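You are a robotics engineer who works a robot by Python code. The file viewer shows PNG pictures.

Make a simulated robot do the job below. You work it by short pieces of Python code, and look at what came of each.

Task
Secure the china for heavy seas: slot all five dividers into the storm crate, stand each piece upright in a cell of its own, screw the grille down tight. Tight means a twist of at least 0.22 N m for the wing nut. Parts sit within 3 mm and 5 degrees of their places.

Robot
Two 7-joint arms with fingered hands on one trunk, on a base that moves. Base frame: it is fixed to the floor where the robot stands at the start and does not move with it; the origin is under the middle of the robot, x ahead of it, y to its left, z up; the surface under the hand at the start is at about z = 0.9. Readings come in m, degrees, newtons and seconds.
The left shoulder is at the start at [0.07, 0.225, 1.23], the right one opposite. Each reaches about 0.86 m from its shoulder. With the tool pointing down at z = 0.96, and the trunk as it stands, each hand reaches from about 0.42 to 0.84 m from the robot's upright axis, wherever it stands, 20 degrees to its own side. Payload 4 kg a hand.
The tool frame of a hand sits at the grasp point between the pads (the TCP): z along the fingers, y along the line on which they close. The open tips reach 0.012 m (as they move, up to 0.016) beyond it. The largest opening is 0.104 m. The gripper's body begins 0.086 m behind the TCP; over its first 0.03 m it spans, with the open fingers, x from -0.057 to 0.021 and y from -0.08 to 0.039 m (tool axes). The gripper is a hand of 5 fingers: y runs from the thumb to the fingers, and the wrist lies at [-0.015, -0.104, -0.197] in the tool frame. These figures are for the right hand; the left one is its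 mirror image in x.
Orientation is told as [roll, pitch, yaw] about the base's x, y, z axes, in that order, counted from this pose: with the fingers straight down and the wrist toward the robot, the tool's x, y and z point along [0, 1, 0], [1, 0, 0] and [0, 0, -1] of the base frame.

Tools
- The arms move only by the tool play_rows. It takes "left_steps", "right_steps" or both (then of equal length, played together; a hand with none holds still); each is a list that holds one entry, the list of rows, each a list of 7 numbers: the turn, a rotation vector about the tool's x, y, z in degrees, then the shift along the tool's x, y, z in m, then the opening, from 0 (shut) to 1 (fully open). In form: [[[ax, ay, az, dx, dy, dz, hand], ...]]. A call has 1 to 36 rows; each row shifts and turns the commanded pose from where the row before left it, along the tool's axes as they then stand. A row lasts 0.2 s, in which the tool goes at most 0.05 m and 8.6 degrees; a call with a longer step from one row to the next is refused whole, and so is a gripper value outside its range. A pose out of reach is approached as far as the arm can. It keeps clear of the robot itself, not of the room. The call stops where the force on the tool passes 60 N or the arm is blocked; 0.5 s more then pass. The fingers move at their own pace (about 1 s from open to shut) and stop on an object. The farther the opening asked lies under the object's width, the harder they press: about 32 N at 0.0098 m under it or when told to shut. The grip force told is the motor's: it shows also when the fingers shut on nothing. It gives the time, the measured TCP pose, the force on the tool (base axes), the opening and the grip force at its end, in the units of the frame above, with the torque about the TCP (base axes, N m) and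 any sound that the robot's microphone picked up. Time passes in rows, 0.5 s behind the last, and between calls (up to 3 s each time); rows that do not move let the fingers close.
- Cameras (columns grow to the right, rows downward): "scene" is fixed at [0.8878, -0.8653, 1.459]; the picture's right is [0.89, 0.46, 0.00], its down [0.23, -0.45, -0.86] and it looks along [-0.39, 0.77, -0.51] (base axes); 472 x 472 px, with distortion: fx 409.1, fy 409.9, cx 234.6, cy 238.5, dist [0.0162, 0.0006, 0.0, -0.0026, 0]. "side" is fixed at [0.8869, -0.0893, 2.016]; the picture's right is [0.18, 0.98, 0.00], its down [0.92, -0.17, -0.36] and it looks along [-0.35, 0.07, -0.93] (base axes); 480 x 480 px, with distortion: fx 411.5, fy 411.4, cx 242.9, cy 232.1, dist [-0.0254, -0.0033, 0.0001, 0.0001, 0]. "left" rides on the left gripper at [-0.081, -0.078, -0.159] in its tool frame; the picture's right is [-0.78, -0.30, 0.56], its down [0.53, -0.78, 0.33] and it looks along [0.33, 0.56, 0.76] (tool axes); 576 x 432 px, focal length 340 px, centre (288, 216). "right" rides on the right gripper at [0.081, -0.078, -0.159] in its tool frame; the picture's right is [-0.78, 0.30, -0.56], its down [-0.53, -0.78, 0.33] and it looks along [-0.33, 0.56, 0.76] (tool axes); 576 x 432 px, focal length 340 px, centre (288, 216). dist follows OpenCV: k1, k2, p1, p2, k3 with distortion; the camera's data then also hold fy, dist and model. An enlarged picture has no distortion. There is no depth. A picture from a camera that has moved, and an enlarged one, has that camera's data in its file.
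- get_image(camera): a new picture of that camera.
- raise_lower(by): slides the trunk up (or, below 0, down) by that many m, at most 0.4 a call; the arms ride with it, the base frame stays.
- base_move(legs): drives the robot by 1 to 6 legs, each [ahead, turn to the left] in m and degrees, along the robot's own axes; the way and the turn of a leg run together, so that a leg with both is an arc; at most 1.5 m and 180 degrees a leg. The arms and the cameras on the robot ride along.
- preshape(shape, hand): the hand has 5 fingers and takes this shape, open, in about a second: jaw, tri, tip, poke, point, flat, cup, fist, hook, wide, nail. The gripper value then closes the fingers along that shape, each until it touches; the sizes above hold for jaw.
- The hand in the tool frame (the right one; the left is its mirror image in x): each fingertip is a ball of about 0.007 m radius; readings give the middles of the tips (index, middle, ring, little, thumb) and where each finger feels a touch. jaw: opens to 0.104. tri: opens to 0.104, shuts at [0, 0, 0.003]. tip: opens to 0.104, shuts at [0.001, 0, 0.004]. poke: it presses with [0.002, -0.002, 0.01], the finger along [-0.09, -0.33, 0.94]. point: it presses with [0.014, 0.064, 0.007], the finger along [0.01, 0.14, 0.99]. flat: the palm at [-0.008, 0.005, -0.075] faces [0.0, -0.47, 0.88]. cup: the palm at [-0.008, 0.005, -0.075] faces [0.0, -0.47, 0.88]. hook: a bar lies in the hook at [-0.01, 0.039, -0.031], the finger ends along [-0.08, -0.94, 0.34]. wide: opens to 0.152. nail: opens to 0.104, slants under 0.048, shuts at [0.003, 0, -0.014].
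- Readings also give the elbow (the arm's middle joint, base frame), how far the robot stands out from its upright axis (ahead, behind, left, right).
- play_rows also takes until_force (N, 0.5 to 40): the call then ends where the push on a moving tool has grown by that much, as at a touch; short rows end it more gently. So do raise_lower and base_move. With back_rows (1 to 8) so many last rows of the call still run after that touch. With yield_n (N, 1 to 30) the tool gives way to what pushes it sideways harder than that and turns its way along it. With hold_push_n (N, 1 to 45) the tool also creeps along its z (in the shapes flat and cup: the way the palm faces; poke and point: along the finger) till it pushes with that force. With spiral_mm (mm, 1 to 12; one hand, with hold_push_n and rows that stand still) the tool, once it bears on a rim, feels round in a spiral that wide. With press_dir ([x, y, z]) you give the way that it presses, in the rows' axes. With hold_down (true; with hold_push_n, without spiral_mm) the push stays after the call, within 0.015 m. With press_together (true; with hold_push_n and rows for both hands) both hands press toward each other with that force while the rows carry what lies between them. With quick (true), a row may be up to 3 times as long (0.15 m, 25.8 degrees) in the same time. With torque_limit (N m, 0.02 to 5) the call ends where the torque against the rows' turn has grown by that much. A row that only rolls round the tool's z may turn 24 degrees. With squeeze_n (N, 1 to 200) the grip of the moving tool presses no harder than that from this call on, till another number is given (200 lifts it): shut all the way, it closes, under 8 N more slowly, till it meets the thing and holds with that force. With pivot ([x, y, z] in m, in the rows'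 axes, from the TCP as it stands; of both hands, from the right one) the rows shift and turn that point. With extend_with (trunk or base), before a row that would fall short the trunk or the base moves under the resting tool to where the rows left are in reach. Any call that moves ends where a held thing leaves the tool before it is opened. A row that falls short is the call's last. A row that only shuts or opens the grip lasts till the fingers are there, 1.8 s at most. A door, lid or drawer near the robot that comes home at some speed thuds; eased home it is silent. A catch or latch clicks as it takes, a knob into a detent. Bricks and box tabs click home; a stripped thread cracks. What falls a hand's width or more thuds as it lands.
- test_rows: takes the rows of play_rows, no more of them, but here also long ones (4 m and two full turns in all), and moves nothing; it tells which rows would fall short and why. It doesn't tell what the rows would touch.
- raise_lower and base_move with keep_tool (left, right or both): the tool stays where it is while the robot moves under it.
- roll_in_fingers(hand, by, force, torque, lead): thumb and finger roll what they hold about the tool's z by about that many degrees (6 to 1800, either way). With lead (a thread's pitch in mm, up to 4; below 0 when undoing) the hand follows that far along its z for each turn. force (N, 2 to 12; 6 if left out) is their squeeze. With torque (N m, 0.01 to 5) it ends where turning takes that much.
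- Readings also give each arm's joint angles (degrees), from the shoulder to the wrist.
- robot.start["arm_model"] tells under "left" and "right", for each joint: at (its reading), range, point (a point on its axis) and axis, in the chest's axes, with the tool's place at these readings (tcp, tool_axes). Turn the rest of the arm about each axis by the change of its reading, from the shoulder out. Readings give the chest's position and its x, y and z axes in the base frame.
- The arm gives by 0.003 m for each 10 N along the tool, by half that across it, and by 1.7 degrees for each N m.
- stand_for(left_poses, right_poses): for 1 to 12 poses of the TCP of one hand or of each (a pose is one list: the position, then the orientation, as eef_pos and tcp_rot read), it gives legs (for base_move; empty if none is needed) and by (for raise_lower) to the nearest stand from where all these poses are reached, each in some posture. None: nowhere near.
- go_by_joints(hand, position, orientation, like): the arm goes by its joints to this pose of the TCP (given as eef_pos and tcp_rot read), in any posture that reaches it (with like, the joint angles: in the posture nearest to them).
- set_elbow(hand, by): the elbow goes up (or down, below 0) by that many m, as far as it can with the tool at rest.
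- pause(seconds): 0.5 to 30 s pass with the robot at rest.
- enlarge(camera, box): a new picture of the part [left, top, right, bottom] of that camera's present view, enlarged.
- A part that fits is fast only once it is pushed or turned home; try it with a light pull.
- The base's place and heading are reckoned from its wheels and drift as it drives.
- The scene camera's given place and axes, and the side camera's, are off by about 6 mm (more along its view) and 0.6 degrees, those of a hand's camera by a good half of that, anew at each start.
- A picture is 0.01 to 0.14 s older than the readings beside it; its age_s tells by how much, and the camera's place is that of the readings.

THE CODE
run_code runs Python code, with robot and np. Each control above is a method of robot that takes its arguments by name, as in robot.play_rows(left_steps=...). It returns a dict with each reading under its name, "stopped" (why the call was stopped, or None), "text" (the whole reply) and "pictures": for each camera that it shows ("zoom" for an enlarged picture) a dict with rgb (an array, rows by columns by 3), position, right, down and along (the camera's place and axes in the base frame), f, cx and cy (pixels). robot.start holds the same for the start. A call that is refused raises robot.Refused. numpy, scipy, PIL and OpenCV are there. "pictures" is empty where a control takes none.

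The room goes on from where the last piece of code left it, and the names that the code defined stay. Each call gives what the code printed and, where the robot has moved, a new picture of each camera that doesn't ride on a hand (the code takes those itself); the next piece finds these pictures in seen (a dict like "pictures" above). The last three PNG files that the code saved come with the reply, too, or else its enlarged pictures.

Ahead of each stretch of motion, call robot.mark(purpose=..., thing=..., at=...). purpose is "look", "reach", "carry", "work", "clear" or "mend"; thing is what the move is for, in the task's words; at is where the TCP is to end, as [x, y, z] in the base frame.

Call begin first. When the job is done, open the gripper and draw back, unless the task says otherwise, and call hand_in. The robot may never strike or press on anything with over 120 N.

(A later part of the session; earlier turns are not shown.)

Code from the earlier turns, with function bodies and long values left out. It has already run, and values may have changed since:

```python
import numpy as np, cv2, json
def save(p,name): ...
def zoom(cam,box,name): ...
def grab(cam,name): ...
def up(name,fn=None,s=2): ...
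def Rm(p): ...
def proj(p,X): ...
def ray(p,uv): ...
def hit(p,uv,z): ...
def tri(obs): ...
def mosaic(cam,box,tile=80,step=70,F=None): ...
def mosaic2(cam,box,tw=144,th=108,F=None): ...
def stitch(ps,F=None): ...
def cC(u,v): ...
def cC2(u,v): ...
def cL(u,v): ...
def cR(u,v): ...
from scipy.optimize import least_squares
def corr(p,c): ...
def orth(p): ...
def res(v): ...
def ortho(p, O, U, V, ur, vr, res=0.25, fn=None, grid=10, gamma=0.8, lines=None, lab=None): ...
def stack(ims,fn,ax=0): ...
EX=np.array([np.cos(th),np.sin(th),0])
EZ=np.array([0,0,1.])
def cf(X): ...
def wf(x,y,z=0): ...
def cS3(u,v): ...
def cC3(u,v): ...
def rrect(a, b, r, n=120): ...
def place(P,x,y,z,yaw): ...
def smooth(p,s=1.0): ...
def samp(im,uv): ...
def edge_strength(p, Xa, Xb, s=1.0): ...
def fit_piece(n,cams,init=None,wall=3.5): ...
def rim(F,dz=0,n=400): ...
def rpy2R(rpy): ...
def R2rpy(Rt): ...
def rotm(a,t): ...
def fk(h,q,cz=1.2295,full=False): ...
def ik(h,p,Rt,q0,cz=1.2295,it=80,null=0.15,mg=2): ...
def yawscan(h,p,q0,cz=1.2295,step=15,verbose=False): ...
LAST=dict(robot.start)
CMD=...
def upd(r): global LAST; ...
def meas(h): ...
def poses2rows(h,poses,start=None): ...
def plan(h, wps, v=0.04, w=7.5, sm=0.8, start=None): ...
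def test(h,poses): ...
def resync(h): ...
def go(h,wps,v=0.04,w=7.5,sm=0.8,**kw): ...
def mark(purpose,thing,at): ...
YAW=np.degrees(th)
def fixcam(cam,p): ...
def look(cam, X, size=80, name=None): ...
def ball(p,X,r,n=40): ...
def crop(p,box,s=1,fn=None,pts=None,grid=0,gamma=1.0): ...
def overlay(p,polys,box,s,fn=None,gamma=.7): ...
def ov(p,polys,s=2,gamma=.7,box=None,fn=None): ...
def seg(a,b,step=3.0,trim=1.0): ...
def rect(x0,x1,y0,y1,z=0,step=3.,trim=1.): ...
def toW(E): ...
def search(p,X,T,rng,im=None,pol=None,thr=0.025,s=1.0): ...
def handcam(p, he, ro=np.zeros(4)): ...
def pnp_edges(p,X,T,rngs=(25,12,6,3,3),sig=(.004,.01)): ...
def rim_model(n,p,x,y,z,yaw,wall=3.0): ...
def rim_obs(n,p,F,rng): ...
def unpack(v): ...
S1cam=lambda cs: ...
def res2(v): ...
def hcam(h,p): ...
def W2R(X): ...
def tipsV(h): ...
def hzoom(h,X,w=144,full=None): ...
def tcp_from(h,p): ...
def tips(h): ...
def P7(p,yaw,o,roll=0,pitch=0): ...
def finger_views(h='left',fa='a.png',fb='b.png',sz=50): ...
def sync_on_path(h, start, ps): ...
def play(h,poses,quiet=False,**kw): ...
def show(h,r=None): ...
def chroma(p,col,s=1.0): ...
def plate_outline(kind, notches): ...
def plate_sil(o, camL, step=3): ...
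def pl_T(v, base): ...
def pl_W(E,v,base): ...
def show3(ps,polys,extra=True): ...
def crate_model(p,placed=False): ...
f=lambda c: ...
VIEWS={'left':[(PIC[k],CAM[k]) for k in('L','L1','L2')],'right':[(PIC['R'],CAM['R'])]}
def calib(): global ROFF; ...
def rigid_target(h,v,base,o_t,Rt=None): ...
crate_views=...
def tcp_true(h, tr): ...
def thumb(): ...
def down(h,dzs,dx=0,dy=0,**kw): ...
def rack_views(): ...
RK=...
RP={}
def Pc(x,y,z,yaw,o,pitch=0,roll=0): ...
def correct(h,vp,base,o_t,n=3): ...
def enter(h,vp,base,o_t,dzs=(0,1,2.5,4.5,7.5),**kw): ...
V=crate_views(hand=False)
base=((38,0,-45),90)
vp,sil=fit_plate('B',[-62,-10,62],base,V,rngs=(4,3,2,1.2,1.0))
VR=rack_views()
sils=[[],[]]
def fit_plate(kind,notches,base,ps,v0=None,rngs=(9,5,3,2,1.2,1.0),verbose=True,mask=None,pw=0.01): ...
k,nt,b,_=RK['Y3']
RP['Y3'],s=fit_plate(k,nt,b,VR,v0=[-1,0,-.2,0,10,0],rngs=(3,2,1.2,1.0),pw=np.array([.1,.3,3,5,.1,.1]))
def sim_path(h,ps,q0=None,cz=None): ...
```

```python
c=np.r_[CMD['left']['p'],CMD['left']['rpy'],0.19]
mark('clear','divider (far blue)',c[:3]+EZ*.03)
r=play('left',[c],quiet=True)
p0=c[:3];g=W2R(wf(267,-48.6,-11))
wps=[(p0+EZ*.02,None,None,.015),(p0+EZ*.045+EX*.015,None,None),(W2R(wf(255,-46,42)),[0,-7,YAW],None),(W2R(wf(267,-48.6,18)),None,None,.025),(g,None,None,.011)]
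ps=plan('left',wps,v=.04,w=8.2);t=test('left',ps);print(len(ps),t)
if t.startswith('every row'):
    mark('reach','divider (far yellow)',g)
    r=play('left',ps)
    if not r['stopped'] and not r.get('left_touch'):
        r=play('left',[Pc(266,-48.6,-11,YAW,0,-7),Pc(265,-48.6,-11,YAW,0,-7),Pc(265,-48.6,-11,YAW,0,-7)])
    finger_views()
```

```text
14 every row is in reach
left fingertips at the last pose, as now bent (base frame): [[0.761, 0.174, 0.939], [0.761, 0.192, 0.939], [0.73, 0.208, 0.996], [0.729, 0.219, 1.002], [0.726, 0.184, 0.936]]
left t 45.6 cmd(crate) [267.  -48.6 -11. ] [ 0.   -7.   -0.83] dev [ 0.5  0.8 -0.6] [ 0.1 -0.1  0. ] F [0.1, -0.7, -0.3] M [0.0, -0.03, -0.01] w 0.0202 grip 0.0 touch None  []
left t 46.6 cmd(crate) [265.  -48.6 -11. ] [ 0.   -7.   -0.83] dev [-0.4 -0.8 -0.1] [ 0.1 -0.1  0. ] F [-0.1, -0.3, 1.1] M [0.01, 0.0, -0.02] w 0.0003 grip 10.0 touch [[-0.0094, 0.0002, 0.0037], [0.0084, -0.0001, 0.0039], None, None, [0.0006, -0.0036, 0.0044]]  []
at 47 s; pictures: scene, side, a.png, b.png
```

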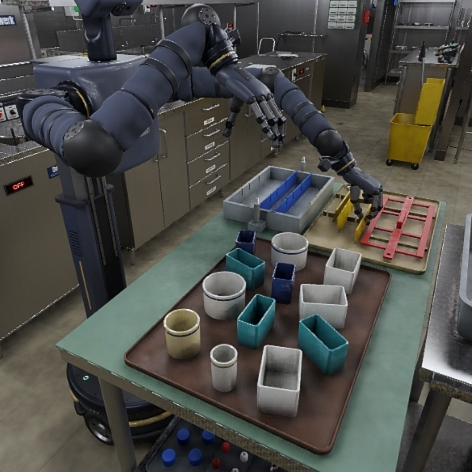

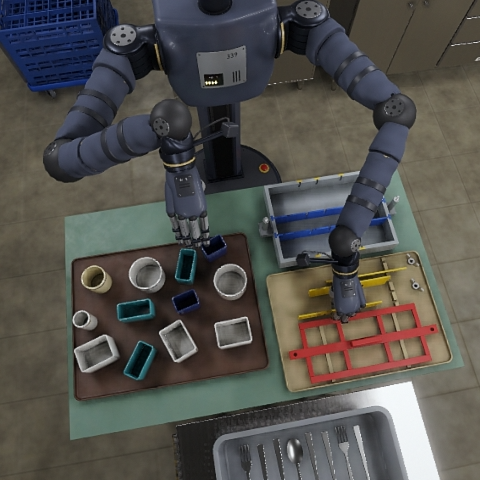

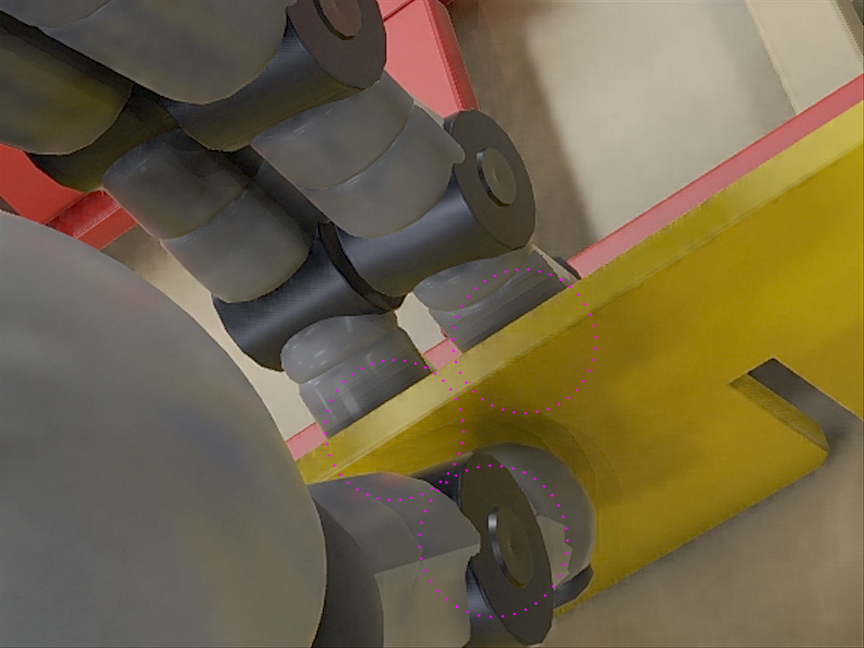

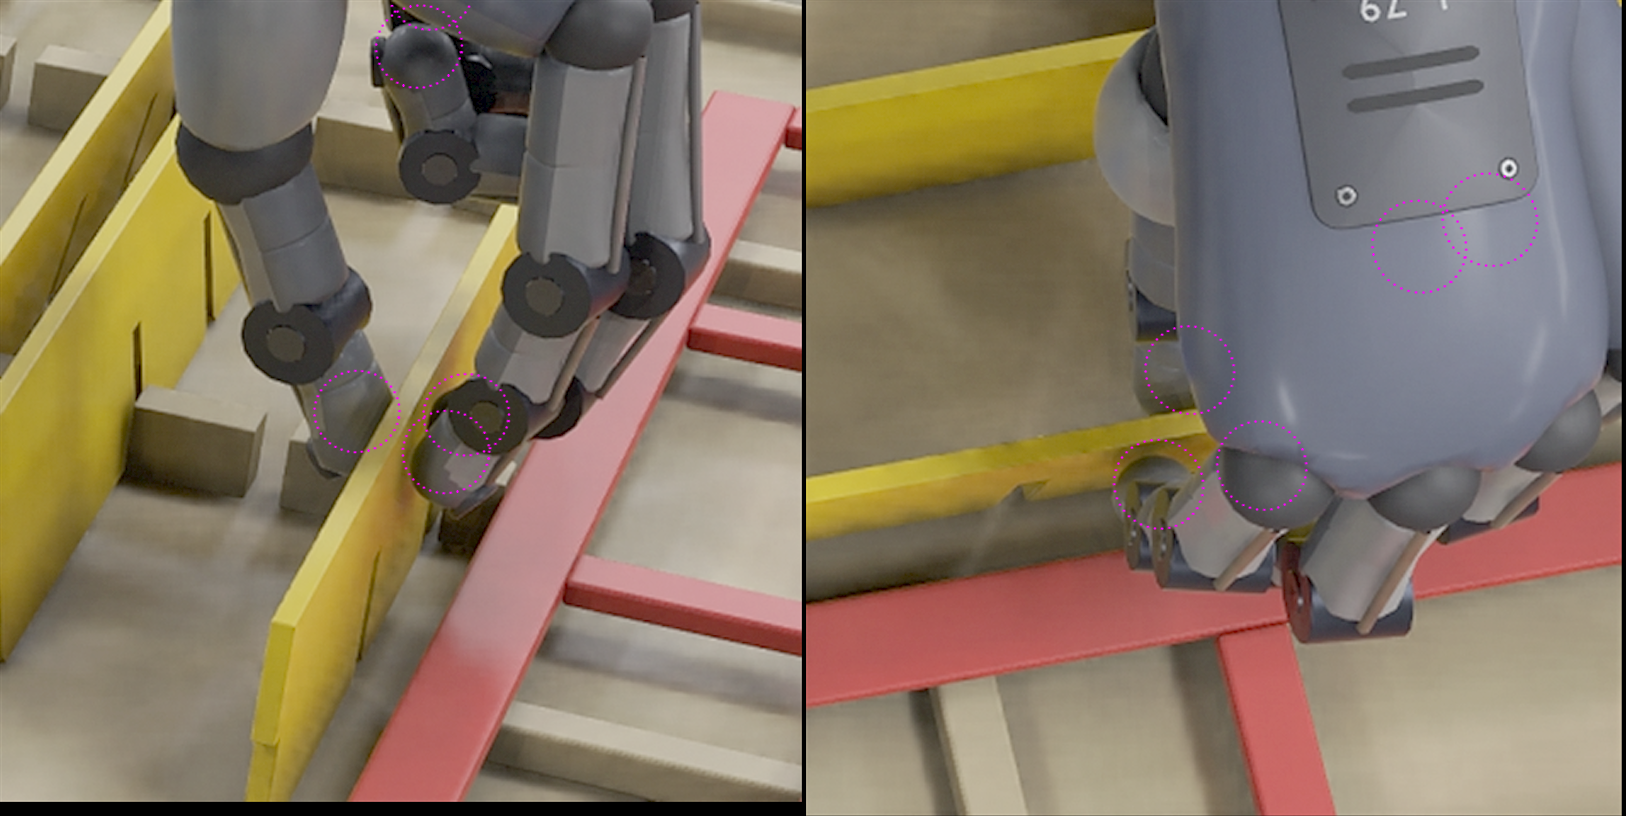

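```python
p0=CMD['left']['p'].copy();tgt=W2R(wf(12,63.5,49))
wps=[(p0+EZ*.018,None,None,.009),(p0+EZ*.07,None,None,.03),(W2R(wf(60,50,72)),[0,-7,YAW+78],None),(W2R(wf(12,63.5,62)),[0,-7,YAW+90],None),(tgt,None,None,.015)]
ps=plan('left',wps,v=.04,w=8);t=test('left',ps);print(len(ps),t)
if t.startswith('every row'):
    mark('carry','divider (far yellow)',tgt-EZ*.055)
    r=play('left',ps);print(r['left_joint angles'])
    V=crate_views(hand=False);base=((0,62,9.5),0)
    vp,sil=fit_plate('Y',[-14,38],base,V,rngs=(6,4,3,2,1.2,1.0));show3(V,sil)
```

```text
18 every row is in reach
left fingertips at the last pose, as now bent (base frame): [[0.499, 0.306, 0.999], [0.482, 0.306, 0.998], [0.465, 0.286, 1.056], [0.454, 0.284, 1.062], [0.49, 0.289, 0.998]]
left t 50.6 cmd(crate) [12.  63.5 49. ] [ 0.   -7.   89.17] dev [-0.5  0.7  0. ] [ 0.3  0.1 -0.3] F [-0.4, 0.4, 0.5] M [-0.01, 0.03, 0.01] w 0.0003 grip 31.8 touch [[-0.0091, 0.0011, 0.0034], [0.0076, 0.0014, 0.0036], None, None, [-0.0009, -0.0011, 0.0029]]  []
[107.1, 39.1, -120.7, 108.0, 77.6, -107.4, 153.6]
  n 85 med -0.04 mad 0.06;  n 219 med 0.12 mad 0.21;
 v [ 1.78  3.29 -1.    1.96 -1.91  1.82] bottom ends [-109.1   61.8    4.8] [112.7  68.7  12.3] top mid [ 0.3 63.7 53.5]
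at 51 s; pictures: scene, side, a.png, b.png
```

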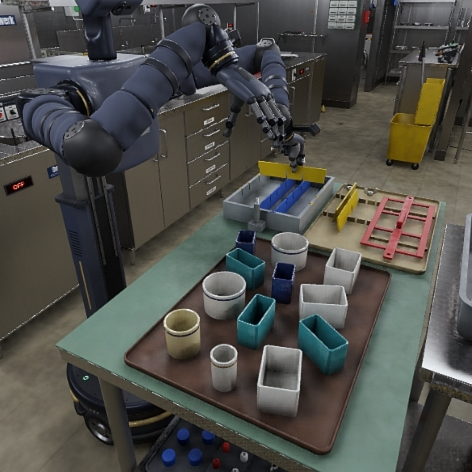

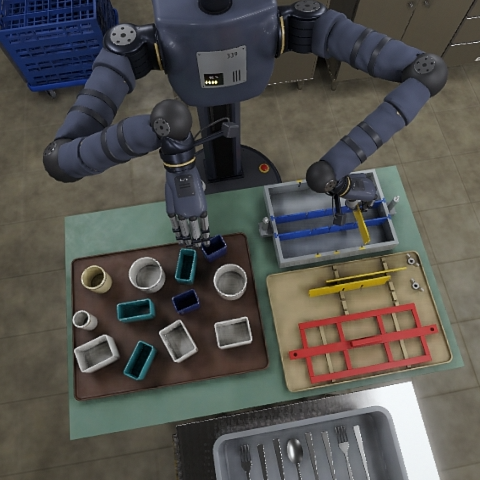

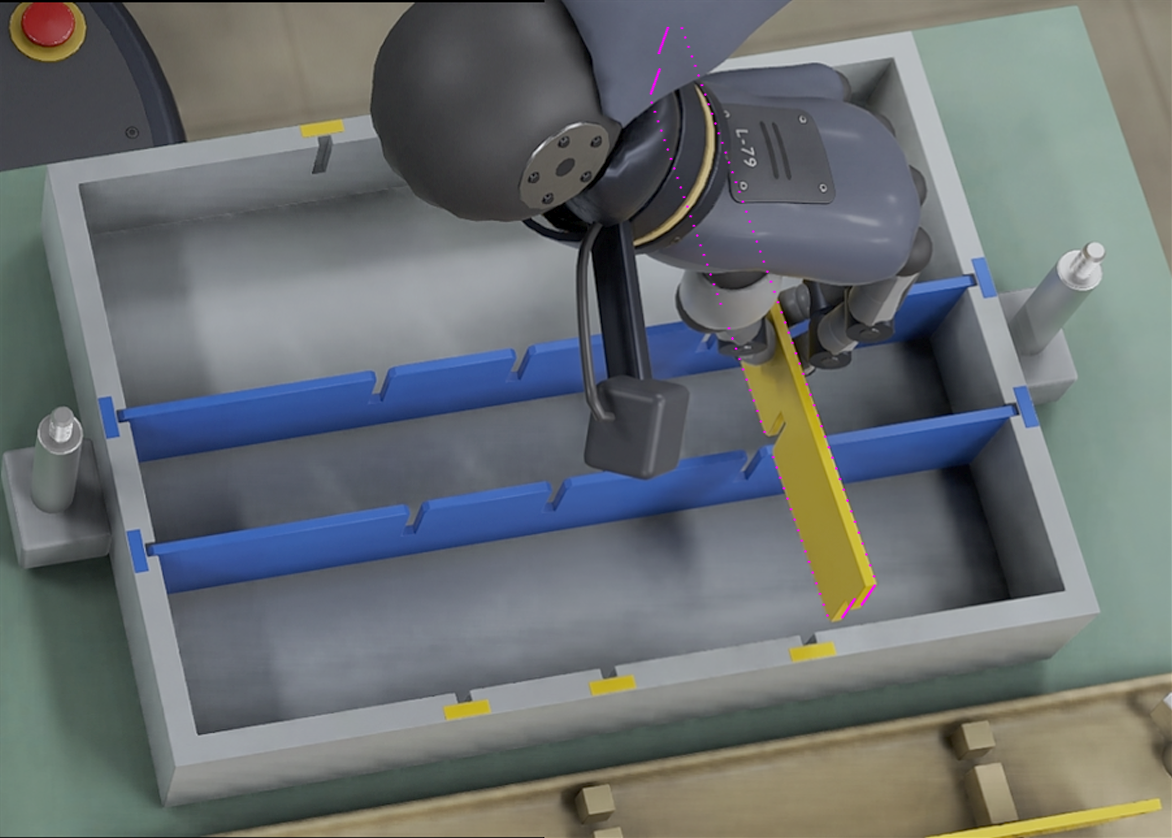

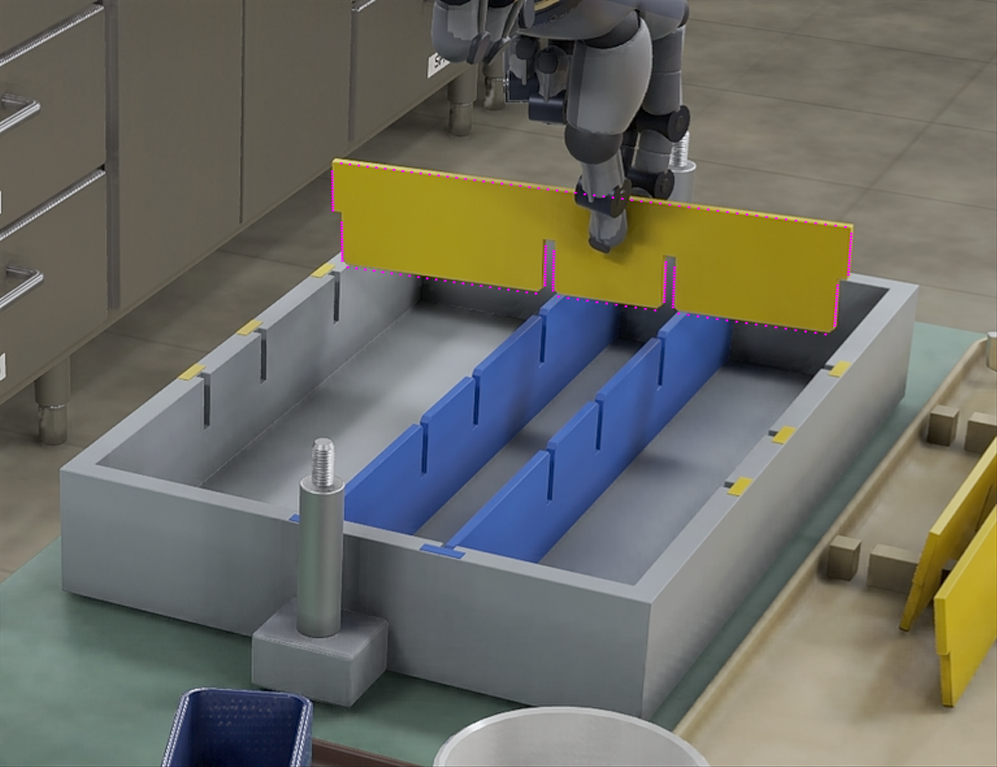

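```python
def chroma(p,col,s=1.0):
    a=cv2.GaussianBlur(p['rgb'].astype(np.float32)/255,(0,0),s);Rr,G,B=a[...,0],a[...,1],a[...,2]
    if col=='Y':
        d=np.minimum(Rr,G)-B;return np.clip(d/(Rr+G+B+0.15)*2.5,0,.55).astype(np.float32)*1.3
    d={'B':B-(Rr+G)/2,'R':Rr-(G+B)/2}[col]
    return np.clip(d/(Rr+G+B+0.15)*2.5,-.1,.8).astype(np.float32)
PLACED=[]
for nm,x in(('b1',-14),('b2',38)):
    vb_,_=fit_plate('B',[-62,-10,62],((x,0,-45),90),V,rngs=(2,1.2,1.0),pw=np.array([.1,.1,5,20,5,.1]))
    E=np.concatenate([seg((a,s*2,45),(b,s*2,45),3,2) for s in(1,-1) for a,b in((-158,-66),(-58,-14),(-6,58),(66,158))]+[seg((n+e,s*2,43),(n+e,s*2,23),1.5,1) for s in(1,-1) for n in(-62,-10,62) for e in(-2.5,2.5)])
    Xw,Tw,_=pl_W(np.c_[E,E[:,3:]],vb_,((x,0,-45),90));PLACED.append((Xw,Tw,np.where(E[:,2]<44,-np.sign(E[:,1]),0),x))
def crate_model2(p):
    X,T=crate_model(p);c=cf(p['position'])
    for Xw,Tw,side,x in PLACED:
        k=(side==0)|(side==np.sign(c[0]-x));X=np.vstack([X,Xw[k]]);T=np.vstack([T,Tw[k]])
    return X,T
def hand_view(h='left',box=None):
    raw=orth(mosaic2(h,box or ([192,0,576,432] if h=='left' else [0,0,384,432]),192,144));p=hcam(h,raw)
    cc,_,st=pnp_edges(p,*crate_model2(p),(10,5,3,3),(.001,.001));print('hand cam corr',(cc[:3]*1000).round(1),np.degrees(cc[3:]).round(2),st);q=corr(p,cc)
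    if st[0]>150 and np.linalg.norm(cc[3:])<.007: VIEWS[h].append(({k:raw[k] for k in raw if k!='rgb'},{k:q[k] for k in raw if k!='rgb'}))
    return q
V=V[:2]+[hand_view()]
vp2,sil=fit_plate('Y',[-14,38],base,V[:2],v0=vp,rngs=(3,2,1.2,1.0))
vp,sil=fit_plate('Y',[-14,38],base,V,v0=vp2,rngs=(3,2,1.2,1.0));show3(V,sil)
```

```text
n 201 med 0.04 mad 0.05;  n 150 med -0.05 mad 0.07;
 v [-0.16 -0.38 -0.06 -0.   -0.01 -0.11] bottom ends [ -14.5 -159.2  -45.1] [-13.8 158.4 -45.1] top mid [-14.2  -0.4  -0.1]
  n 225 med 0.02 mad 0.04;  n 147 med -0.06 mad 0.07;
 v [ 0.56  0.29  0.01 -0.   -0.07 -0.04] bottom ends [  38.5 -158.5  -45. ] [ 38.7 159.1 -45. ] top mid [38.5  0.3  0. ]
hand cam corr [ 1.2 -0.5  0. ] [ 0.02  0.01 -0.05] (np.int64(517), np.float64(0.6344152581291289))
  n 88 med 0.01 mad 0.09;  n 197 med -0.02 mad 0.14;
 v [ 2.24  2.33  1.01  1.88 -1.82  1.99] bottom ends [-108.6   60.5    6.9] [113.1  68.1  14.1] top mid [ 0.8 62.8 55.5]
  n 89 med 0.01 mad 0.07;  n 185 med -0.05 mad 0.18;  n 161 med 0.02 mad 0.05;
 v [ 2.42  2.57  0.94  1.84 -1.86  1.74] bottom ends [-108.5   61.2    6.8] [113.3  67.9  14.1] top mid [ 1.  63.1 55.4]
at 51 s; pictures: a.png, b.png, c.png
```

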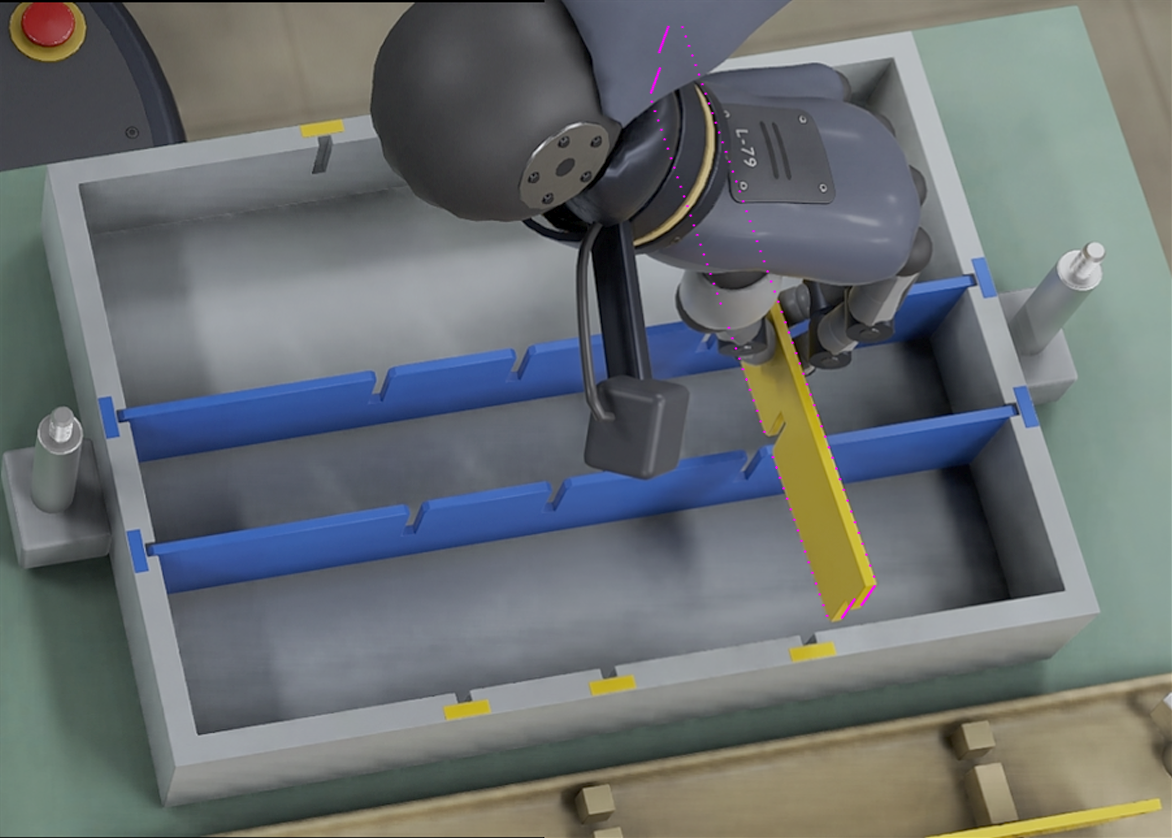

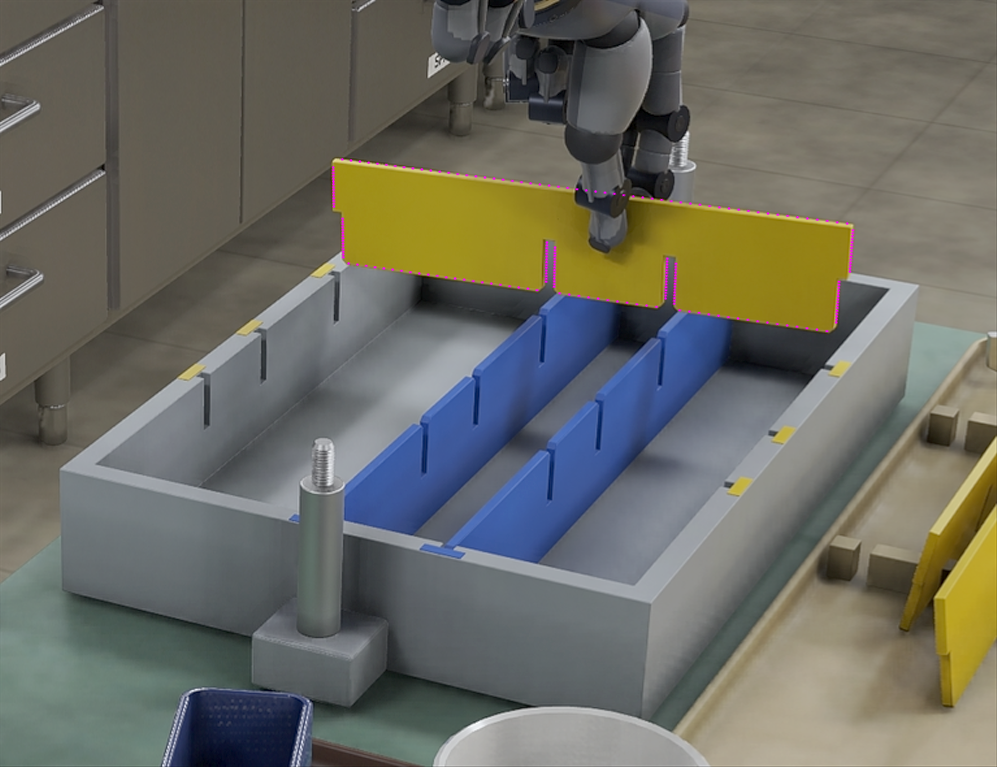

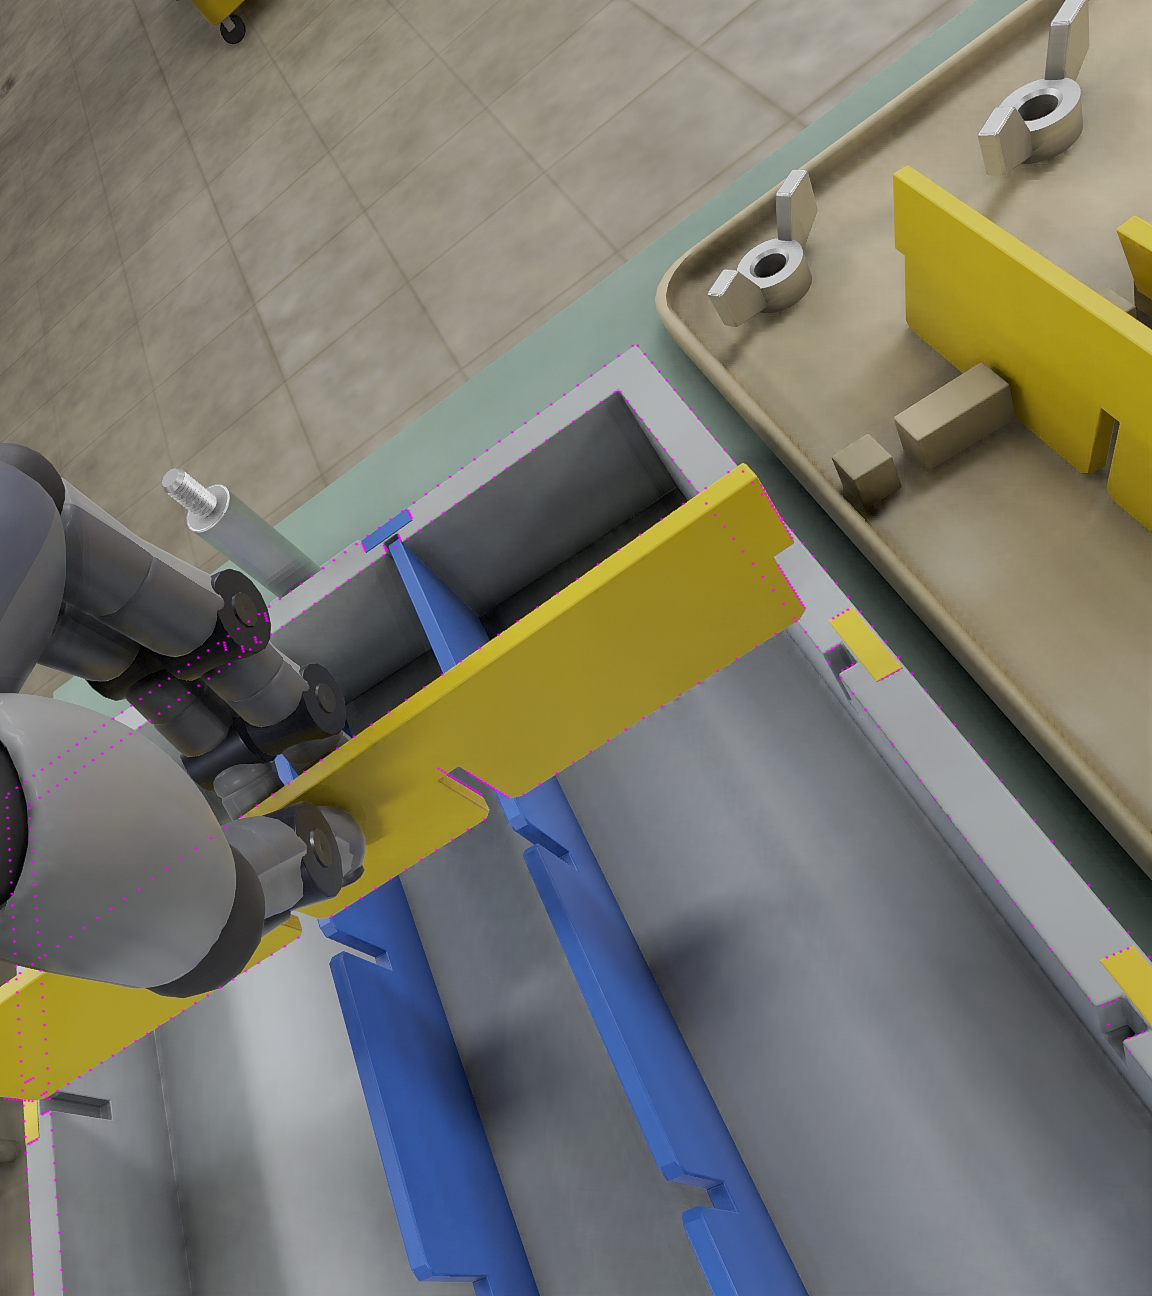

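```python
KEEP={'nutsL':V[2]}
r=correct('left',vp,base,(0.1,62,2.5))
V=crate_views(hand=False)+[hand_view()];base=((0.1,62,2.5),0)
vp,sil=fit_plate('Y',[-14,38],base,V,rngs=(4,3,2,1.2,1.0));thumb()
```

```text
left t 51.4 cmd(crate) [10.9 61.9 40.8] [ 1.84 -5.13 87.23] dev [0.  0.6 0.1] [ 0.1 -0.  -0.1] F [-0.2, -0.7, 0.0] M [0.01, -0.01, -0.05] w 0.0003 grip 32.2 touch [[-0.0097, 0.002, 0.0033], [0.0086, 0.0014, 0.0033], None, None, [-0.0003, -0.0014, 0.0031]]  []
hand cam corr [ 0.4 -1.   0.6] [ 0.17 -0.23  0.39] (np.int64(516), np.float64(0.6616595775559836))
  n 87 med -0.01 mad 0.07;  n 184 med -0.05 mad 0.17;  n 160 med 0.03 mad 0.06;
 v [ 0.2  -0.14  1.29 -0.11 -0.28  0.53] bottom ends [-110.7   60.8    3.3] [111.3  62.9   4.3] top mid [ 0.1 61.9 48.8]
at 51 s; pictures: scene, side, a.png
```

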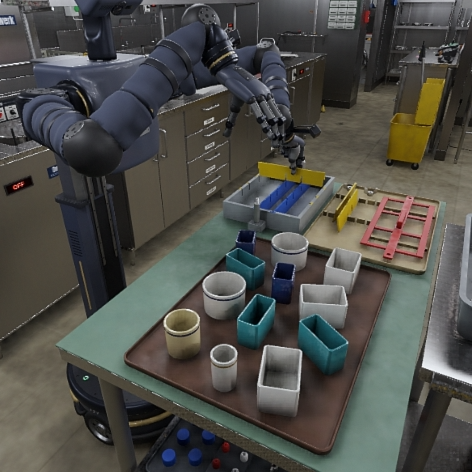

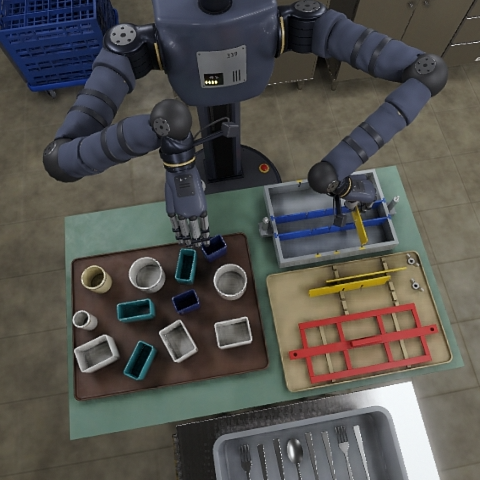

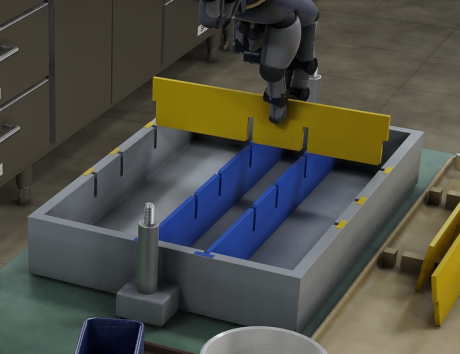

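```python
r=enter('left',vp,base,(0.1,62,2.5),dzs=(0,2,4.5,8,12.5,17,20.5,22.5))
V=crate_views(hand=False)+[hand_view()];base=((0.1,62,-20),0)
def above(p,E,Xc): return (Xc[:,2]>1)|((np.abs(Xc[:,0])<100)&(E[:,2]<1)&(np.abs(Xc[:,0]+14)>14)&(np.abs(Xc[:,0]-38)>14))
vp,sil=fit_plate('Y',[-14,38],base,V,rngs=(4,3,2,1.2,1.0),mask=above);show3(V,sil)
```

```text
left t 53.4 cmd(crate) [10.9 61.8 16.9] [ 2.12 -5.23 86.68] dev [-0.2  0.2 -0.5] [ 0.4 -0.  -0.1] F [-0.3, -0.1, -1.0] M [-0.01, -0.01, 0.01] w 0.0003 grip 31.3 touch [[-0.0103, 0.0007, 0.0031], [0.0078, 0.0015, 0.0027], None, None, [-0.0013, -0.0015, 0.0023]]  []
hand cam corr [ 0.4 -0.8 -0.1] [-0.05 -0.02 -0.15] (np.int64(449), np.float64(0.6126220188355809))
  n 76 med 0.02 mad 0.04;  n 100 med -0.18 mad 0.20;  n 92 med 0.01 mad 0.02;
 v [-0.23  0.35 -1.22 -0.    0.3  -0.79] bottom ends [-111.1   63.9  -20.6] [110.9  60.8 -21.8] top mid [ 0.1 62.3 23.8]
at 53 s; pictures: scene, side, a.png, b.png, c.png
```

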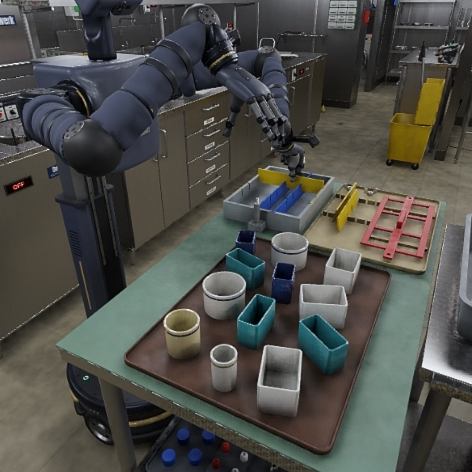

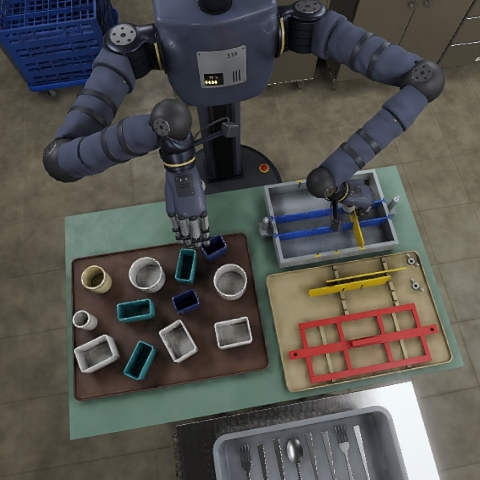

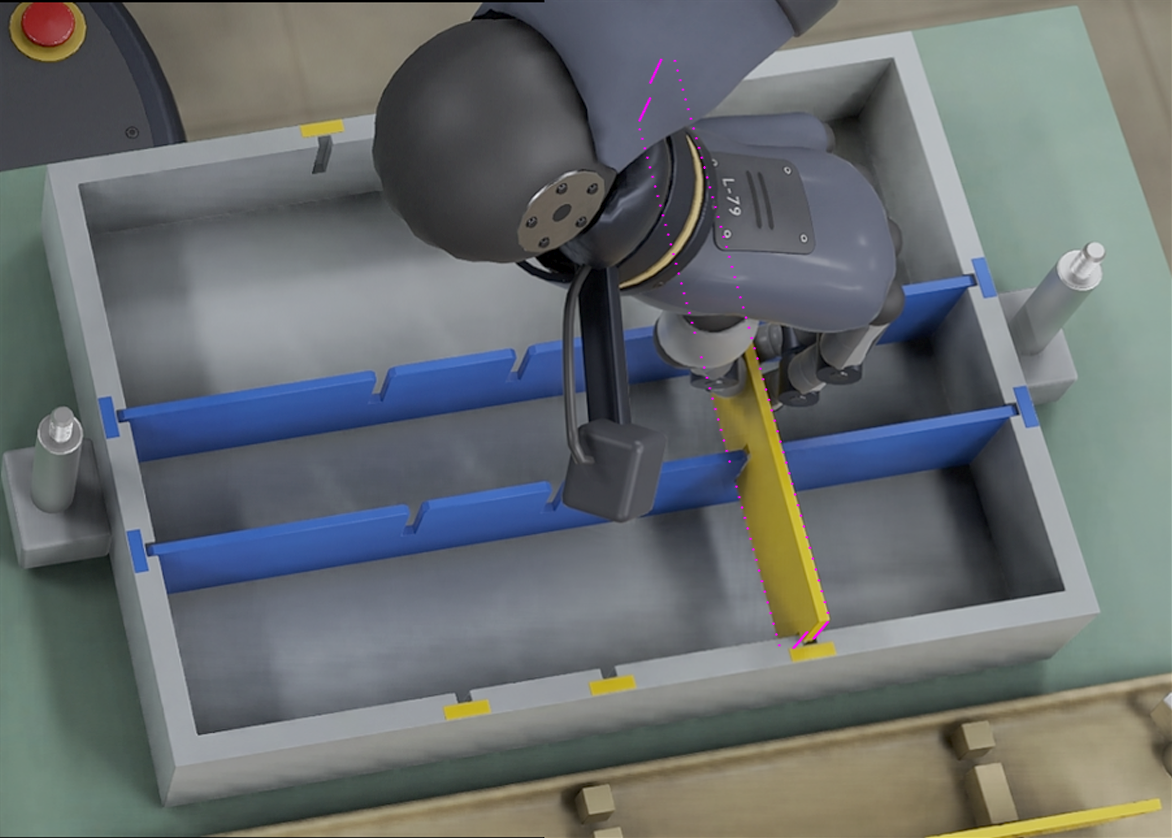

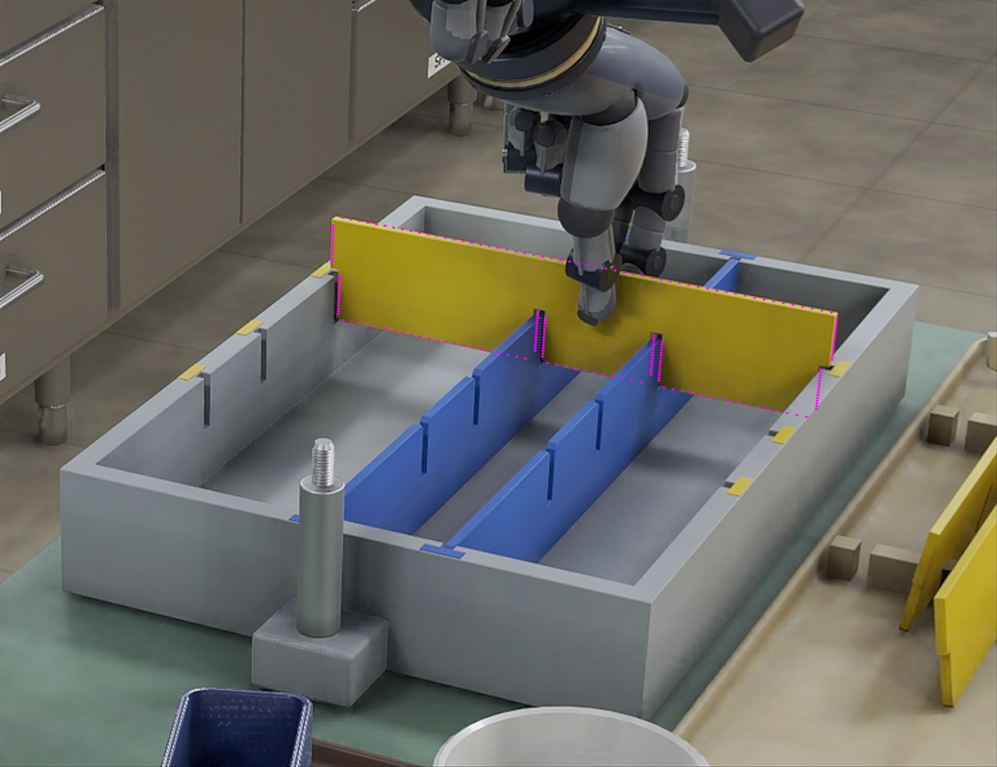

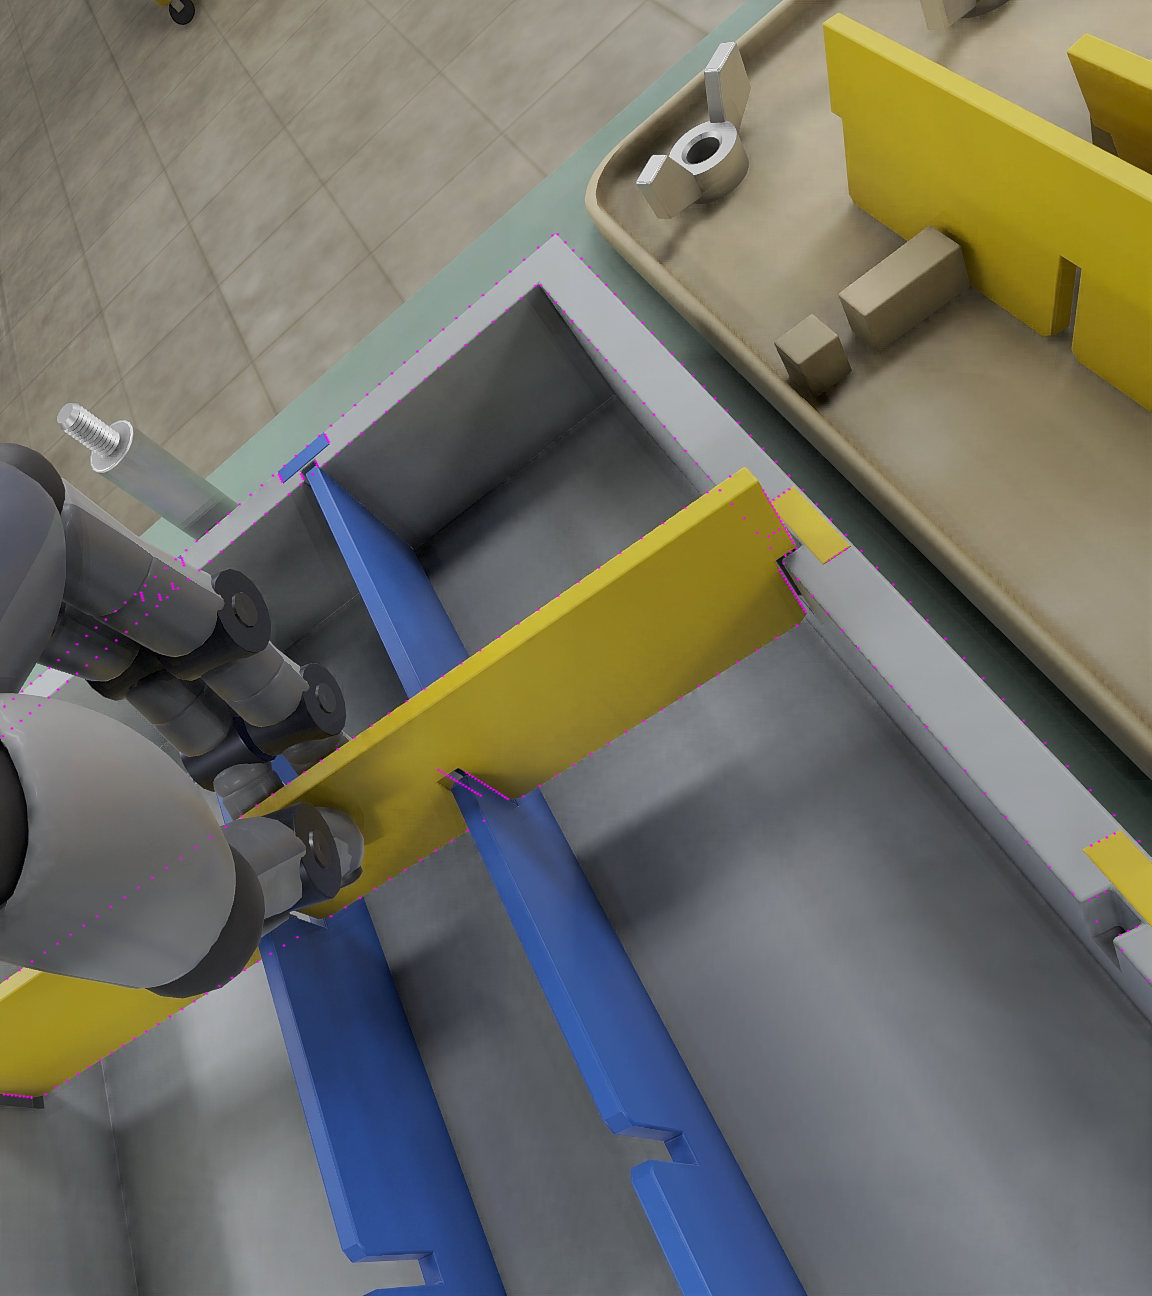

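```python
r=correct('left',vp,base,(0.1,62,-21),n=2)
V=crate_views(hand=False)+[hand_view()];base=((0.1,62,-21),0)
vp,sil=fit_plate('Y',[-14,38],base,V,rngs=(3,2,1.2,1.0),mask=above);thumb()
a,b=tcp_true('left',V[2]);print(cf(a).round(1),R2rpy(b).round(2))
```

```text
left t 54.1 cmd(crate) [10.9 61.6 17.2] [ 1.82 -5.24 87.5 ] dev [-0.3  0.1 -0.4] [-0.1 -0.  -0.1] F [0.2, 0.2, -0.8] M [0.0, 0.0, 0.01] w 0.0003 grip 31.8 touch [[-0.0099, 0.0004, 0.0032], [0.0077, 0.0012, 0.003], None, None, [-0.0011, -0.0022, 0.0027]]  []
hand cam corr [ 1.8 -1.6 -0.5] [ 0.12  0.22 -0.26] (np.int64(442), np.float64(0.6099604286999791))
  n 76 med 0.01 mad 0.04;  n 103 med -0.23 mad 0.27;  n 93 med 0.01 mad 0.02;
 v [-0.38 -0.4  -0.22 -0.06  0.09 -0.3 ] bottom ends [-111.3   62.2  -21.1] [110.7  61.  -21.4] top mid [-0.2 61.7 23.8]
[12.1 60.8 16.3] [ 1.95 -5.31 87.11]
at 54 s; pictures: scene, side, a.png
```

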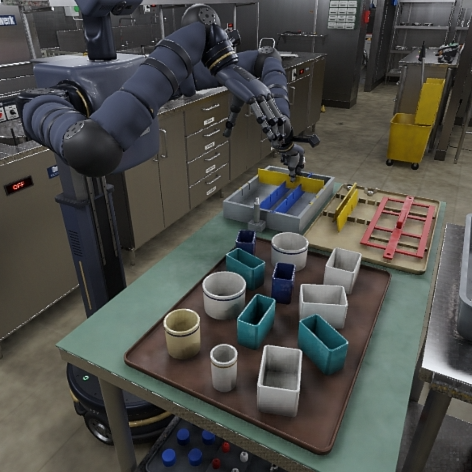

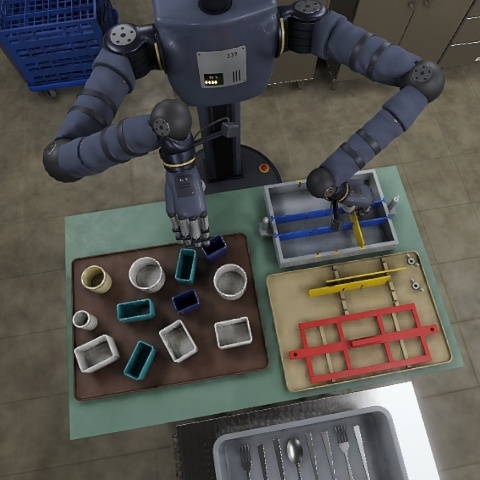

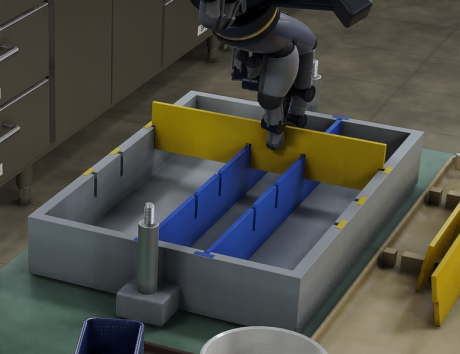

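```python
mark('work','divider (far yellow)',CMD['left']['p']-EZ*.024)
r=enter('left',vp,base,(0.1,62,-21),dzs=(0,.8,2,3.8,6))
V=crate_views(hand=False);base=((0.1,62,-27),0)
vp,sil=fit_plate('Y',[-14,38],base,V,rngs=(4,3,2,1.2,1.0),mask=above);show3(V,sil)
```

```text
left t 55.5 cmd(crate) [11.2 62.  11.4] [ 1.73 -5.31 87.8 ] dev [-0.3  0.  -0.2] [-0.2 -0.  -0.3] F [-0.2, 0.7, 2.6] M [0.0, -0.06, 0.04] w 0.0003 grip 31.4 touch [[-0.0105, 0.0009, 0.0035], [0.0074, 0.0013, 0.0036], None, None, [-0.0006, -0.0019, 0.0029]]  []
  n 70 med 0.04 mad 0.04;  n 116 med -0.15 mad 0.19;
 v [ 0.75 -0.64  0.62 -0.56 -2.11 -0.32] bottom ends [-110.1   62.   -30.5] [111.8  60.8 -22.3] top mid [-0.8 61.8 18.6]
at 56 s; pictures: scene, side, a.png, b.png
```

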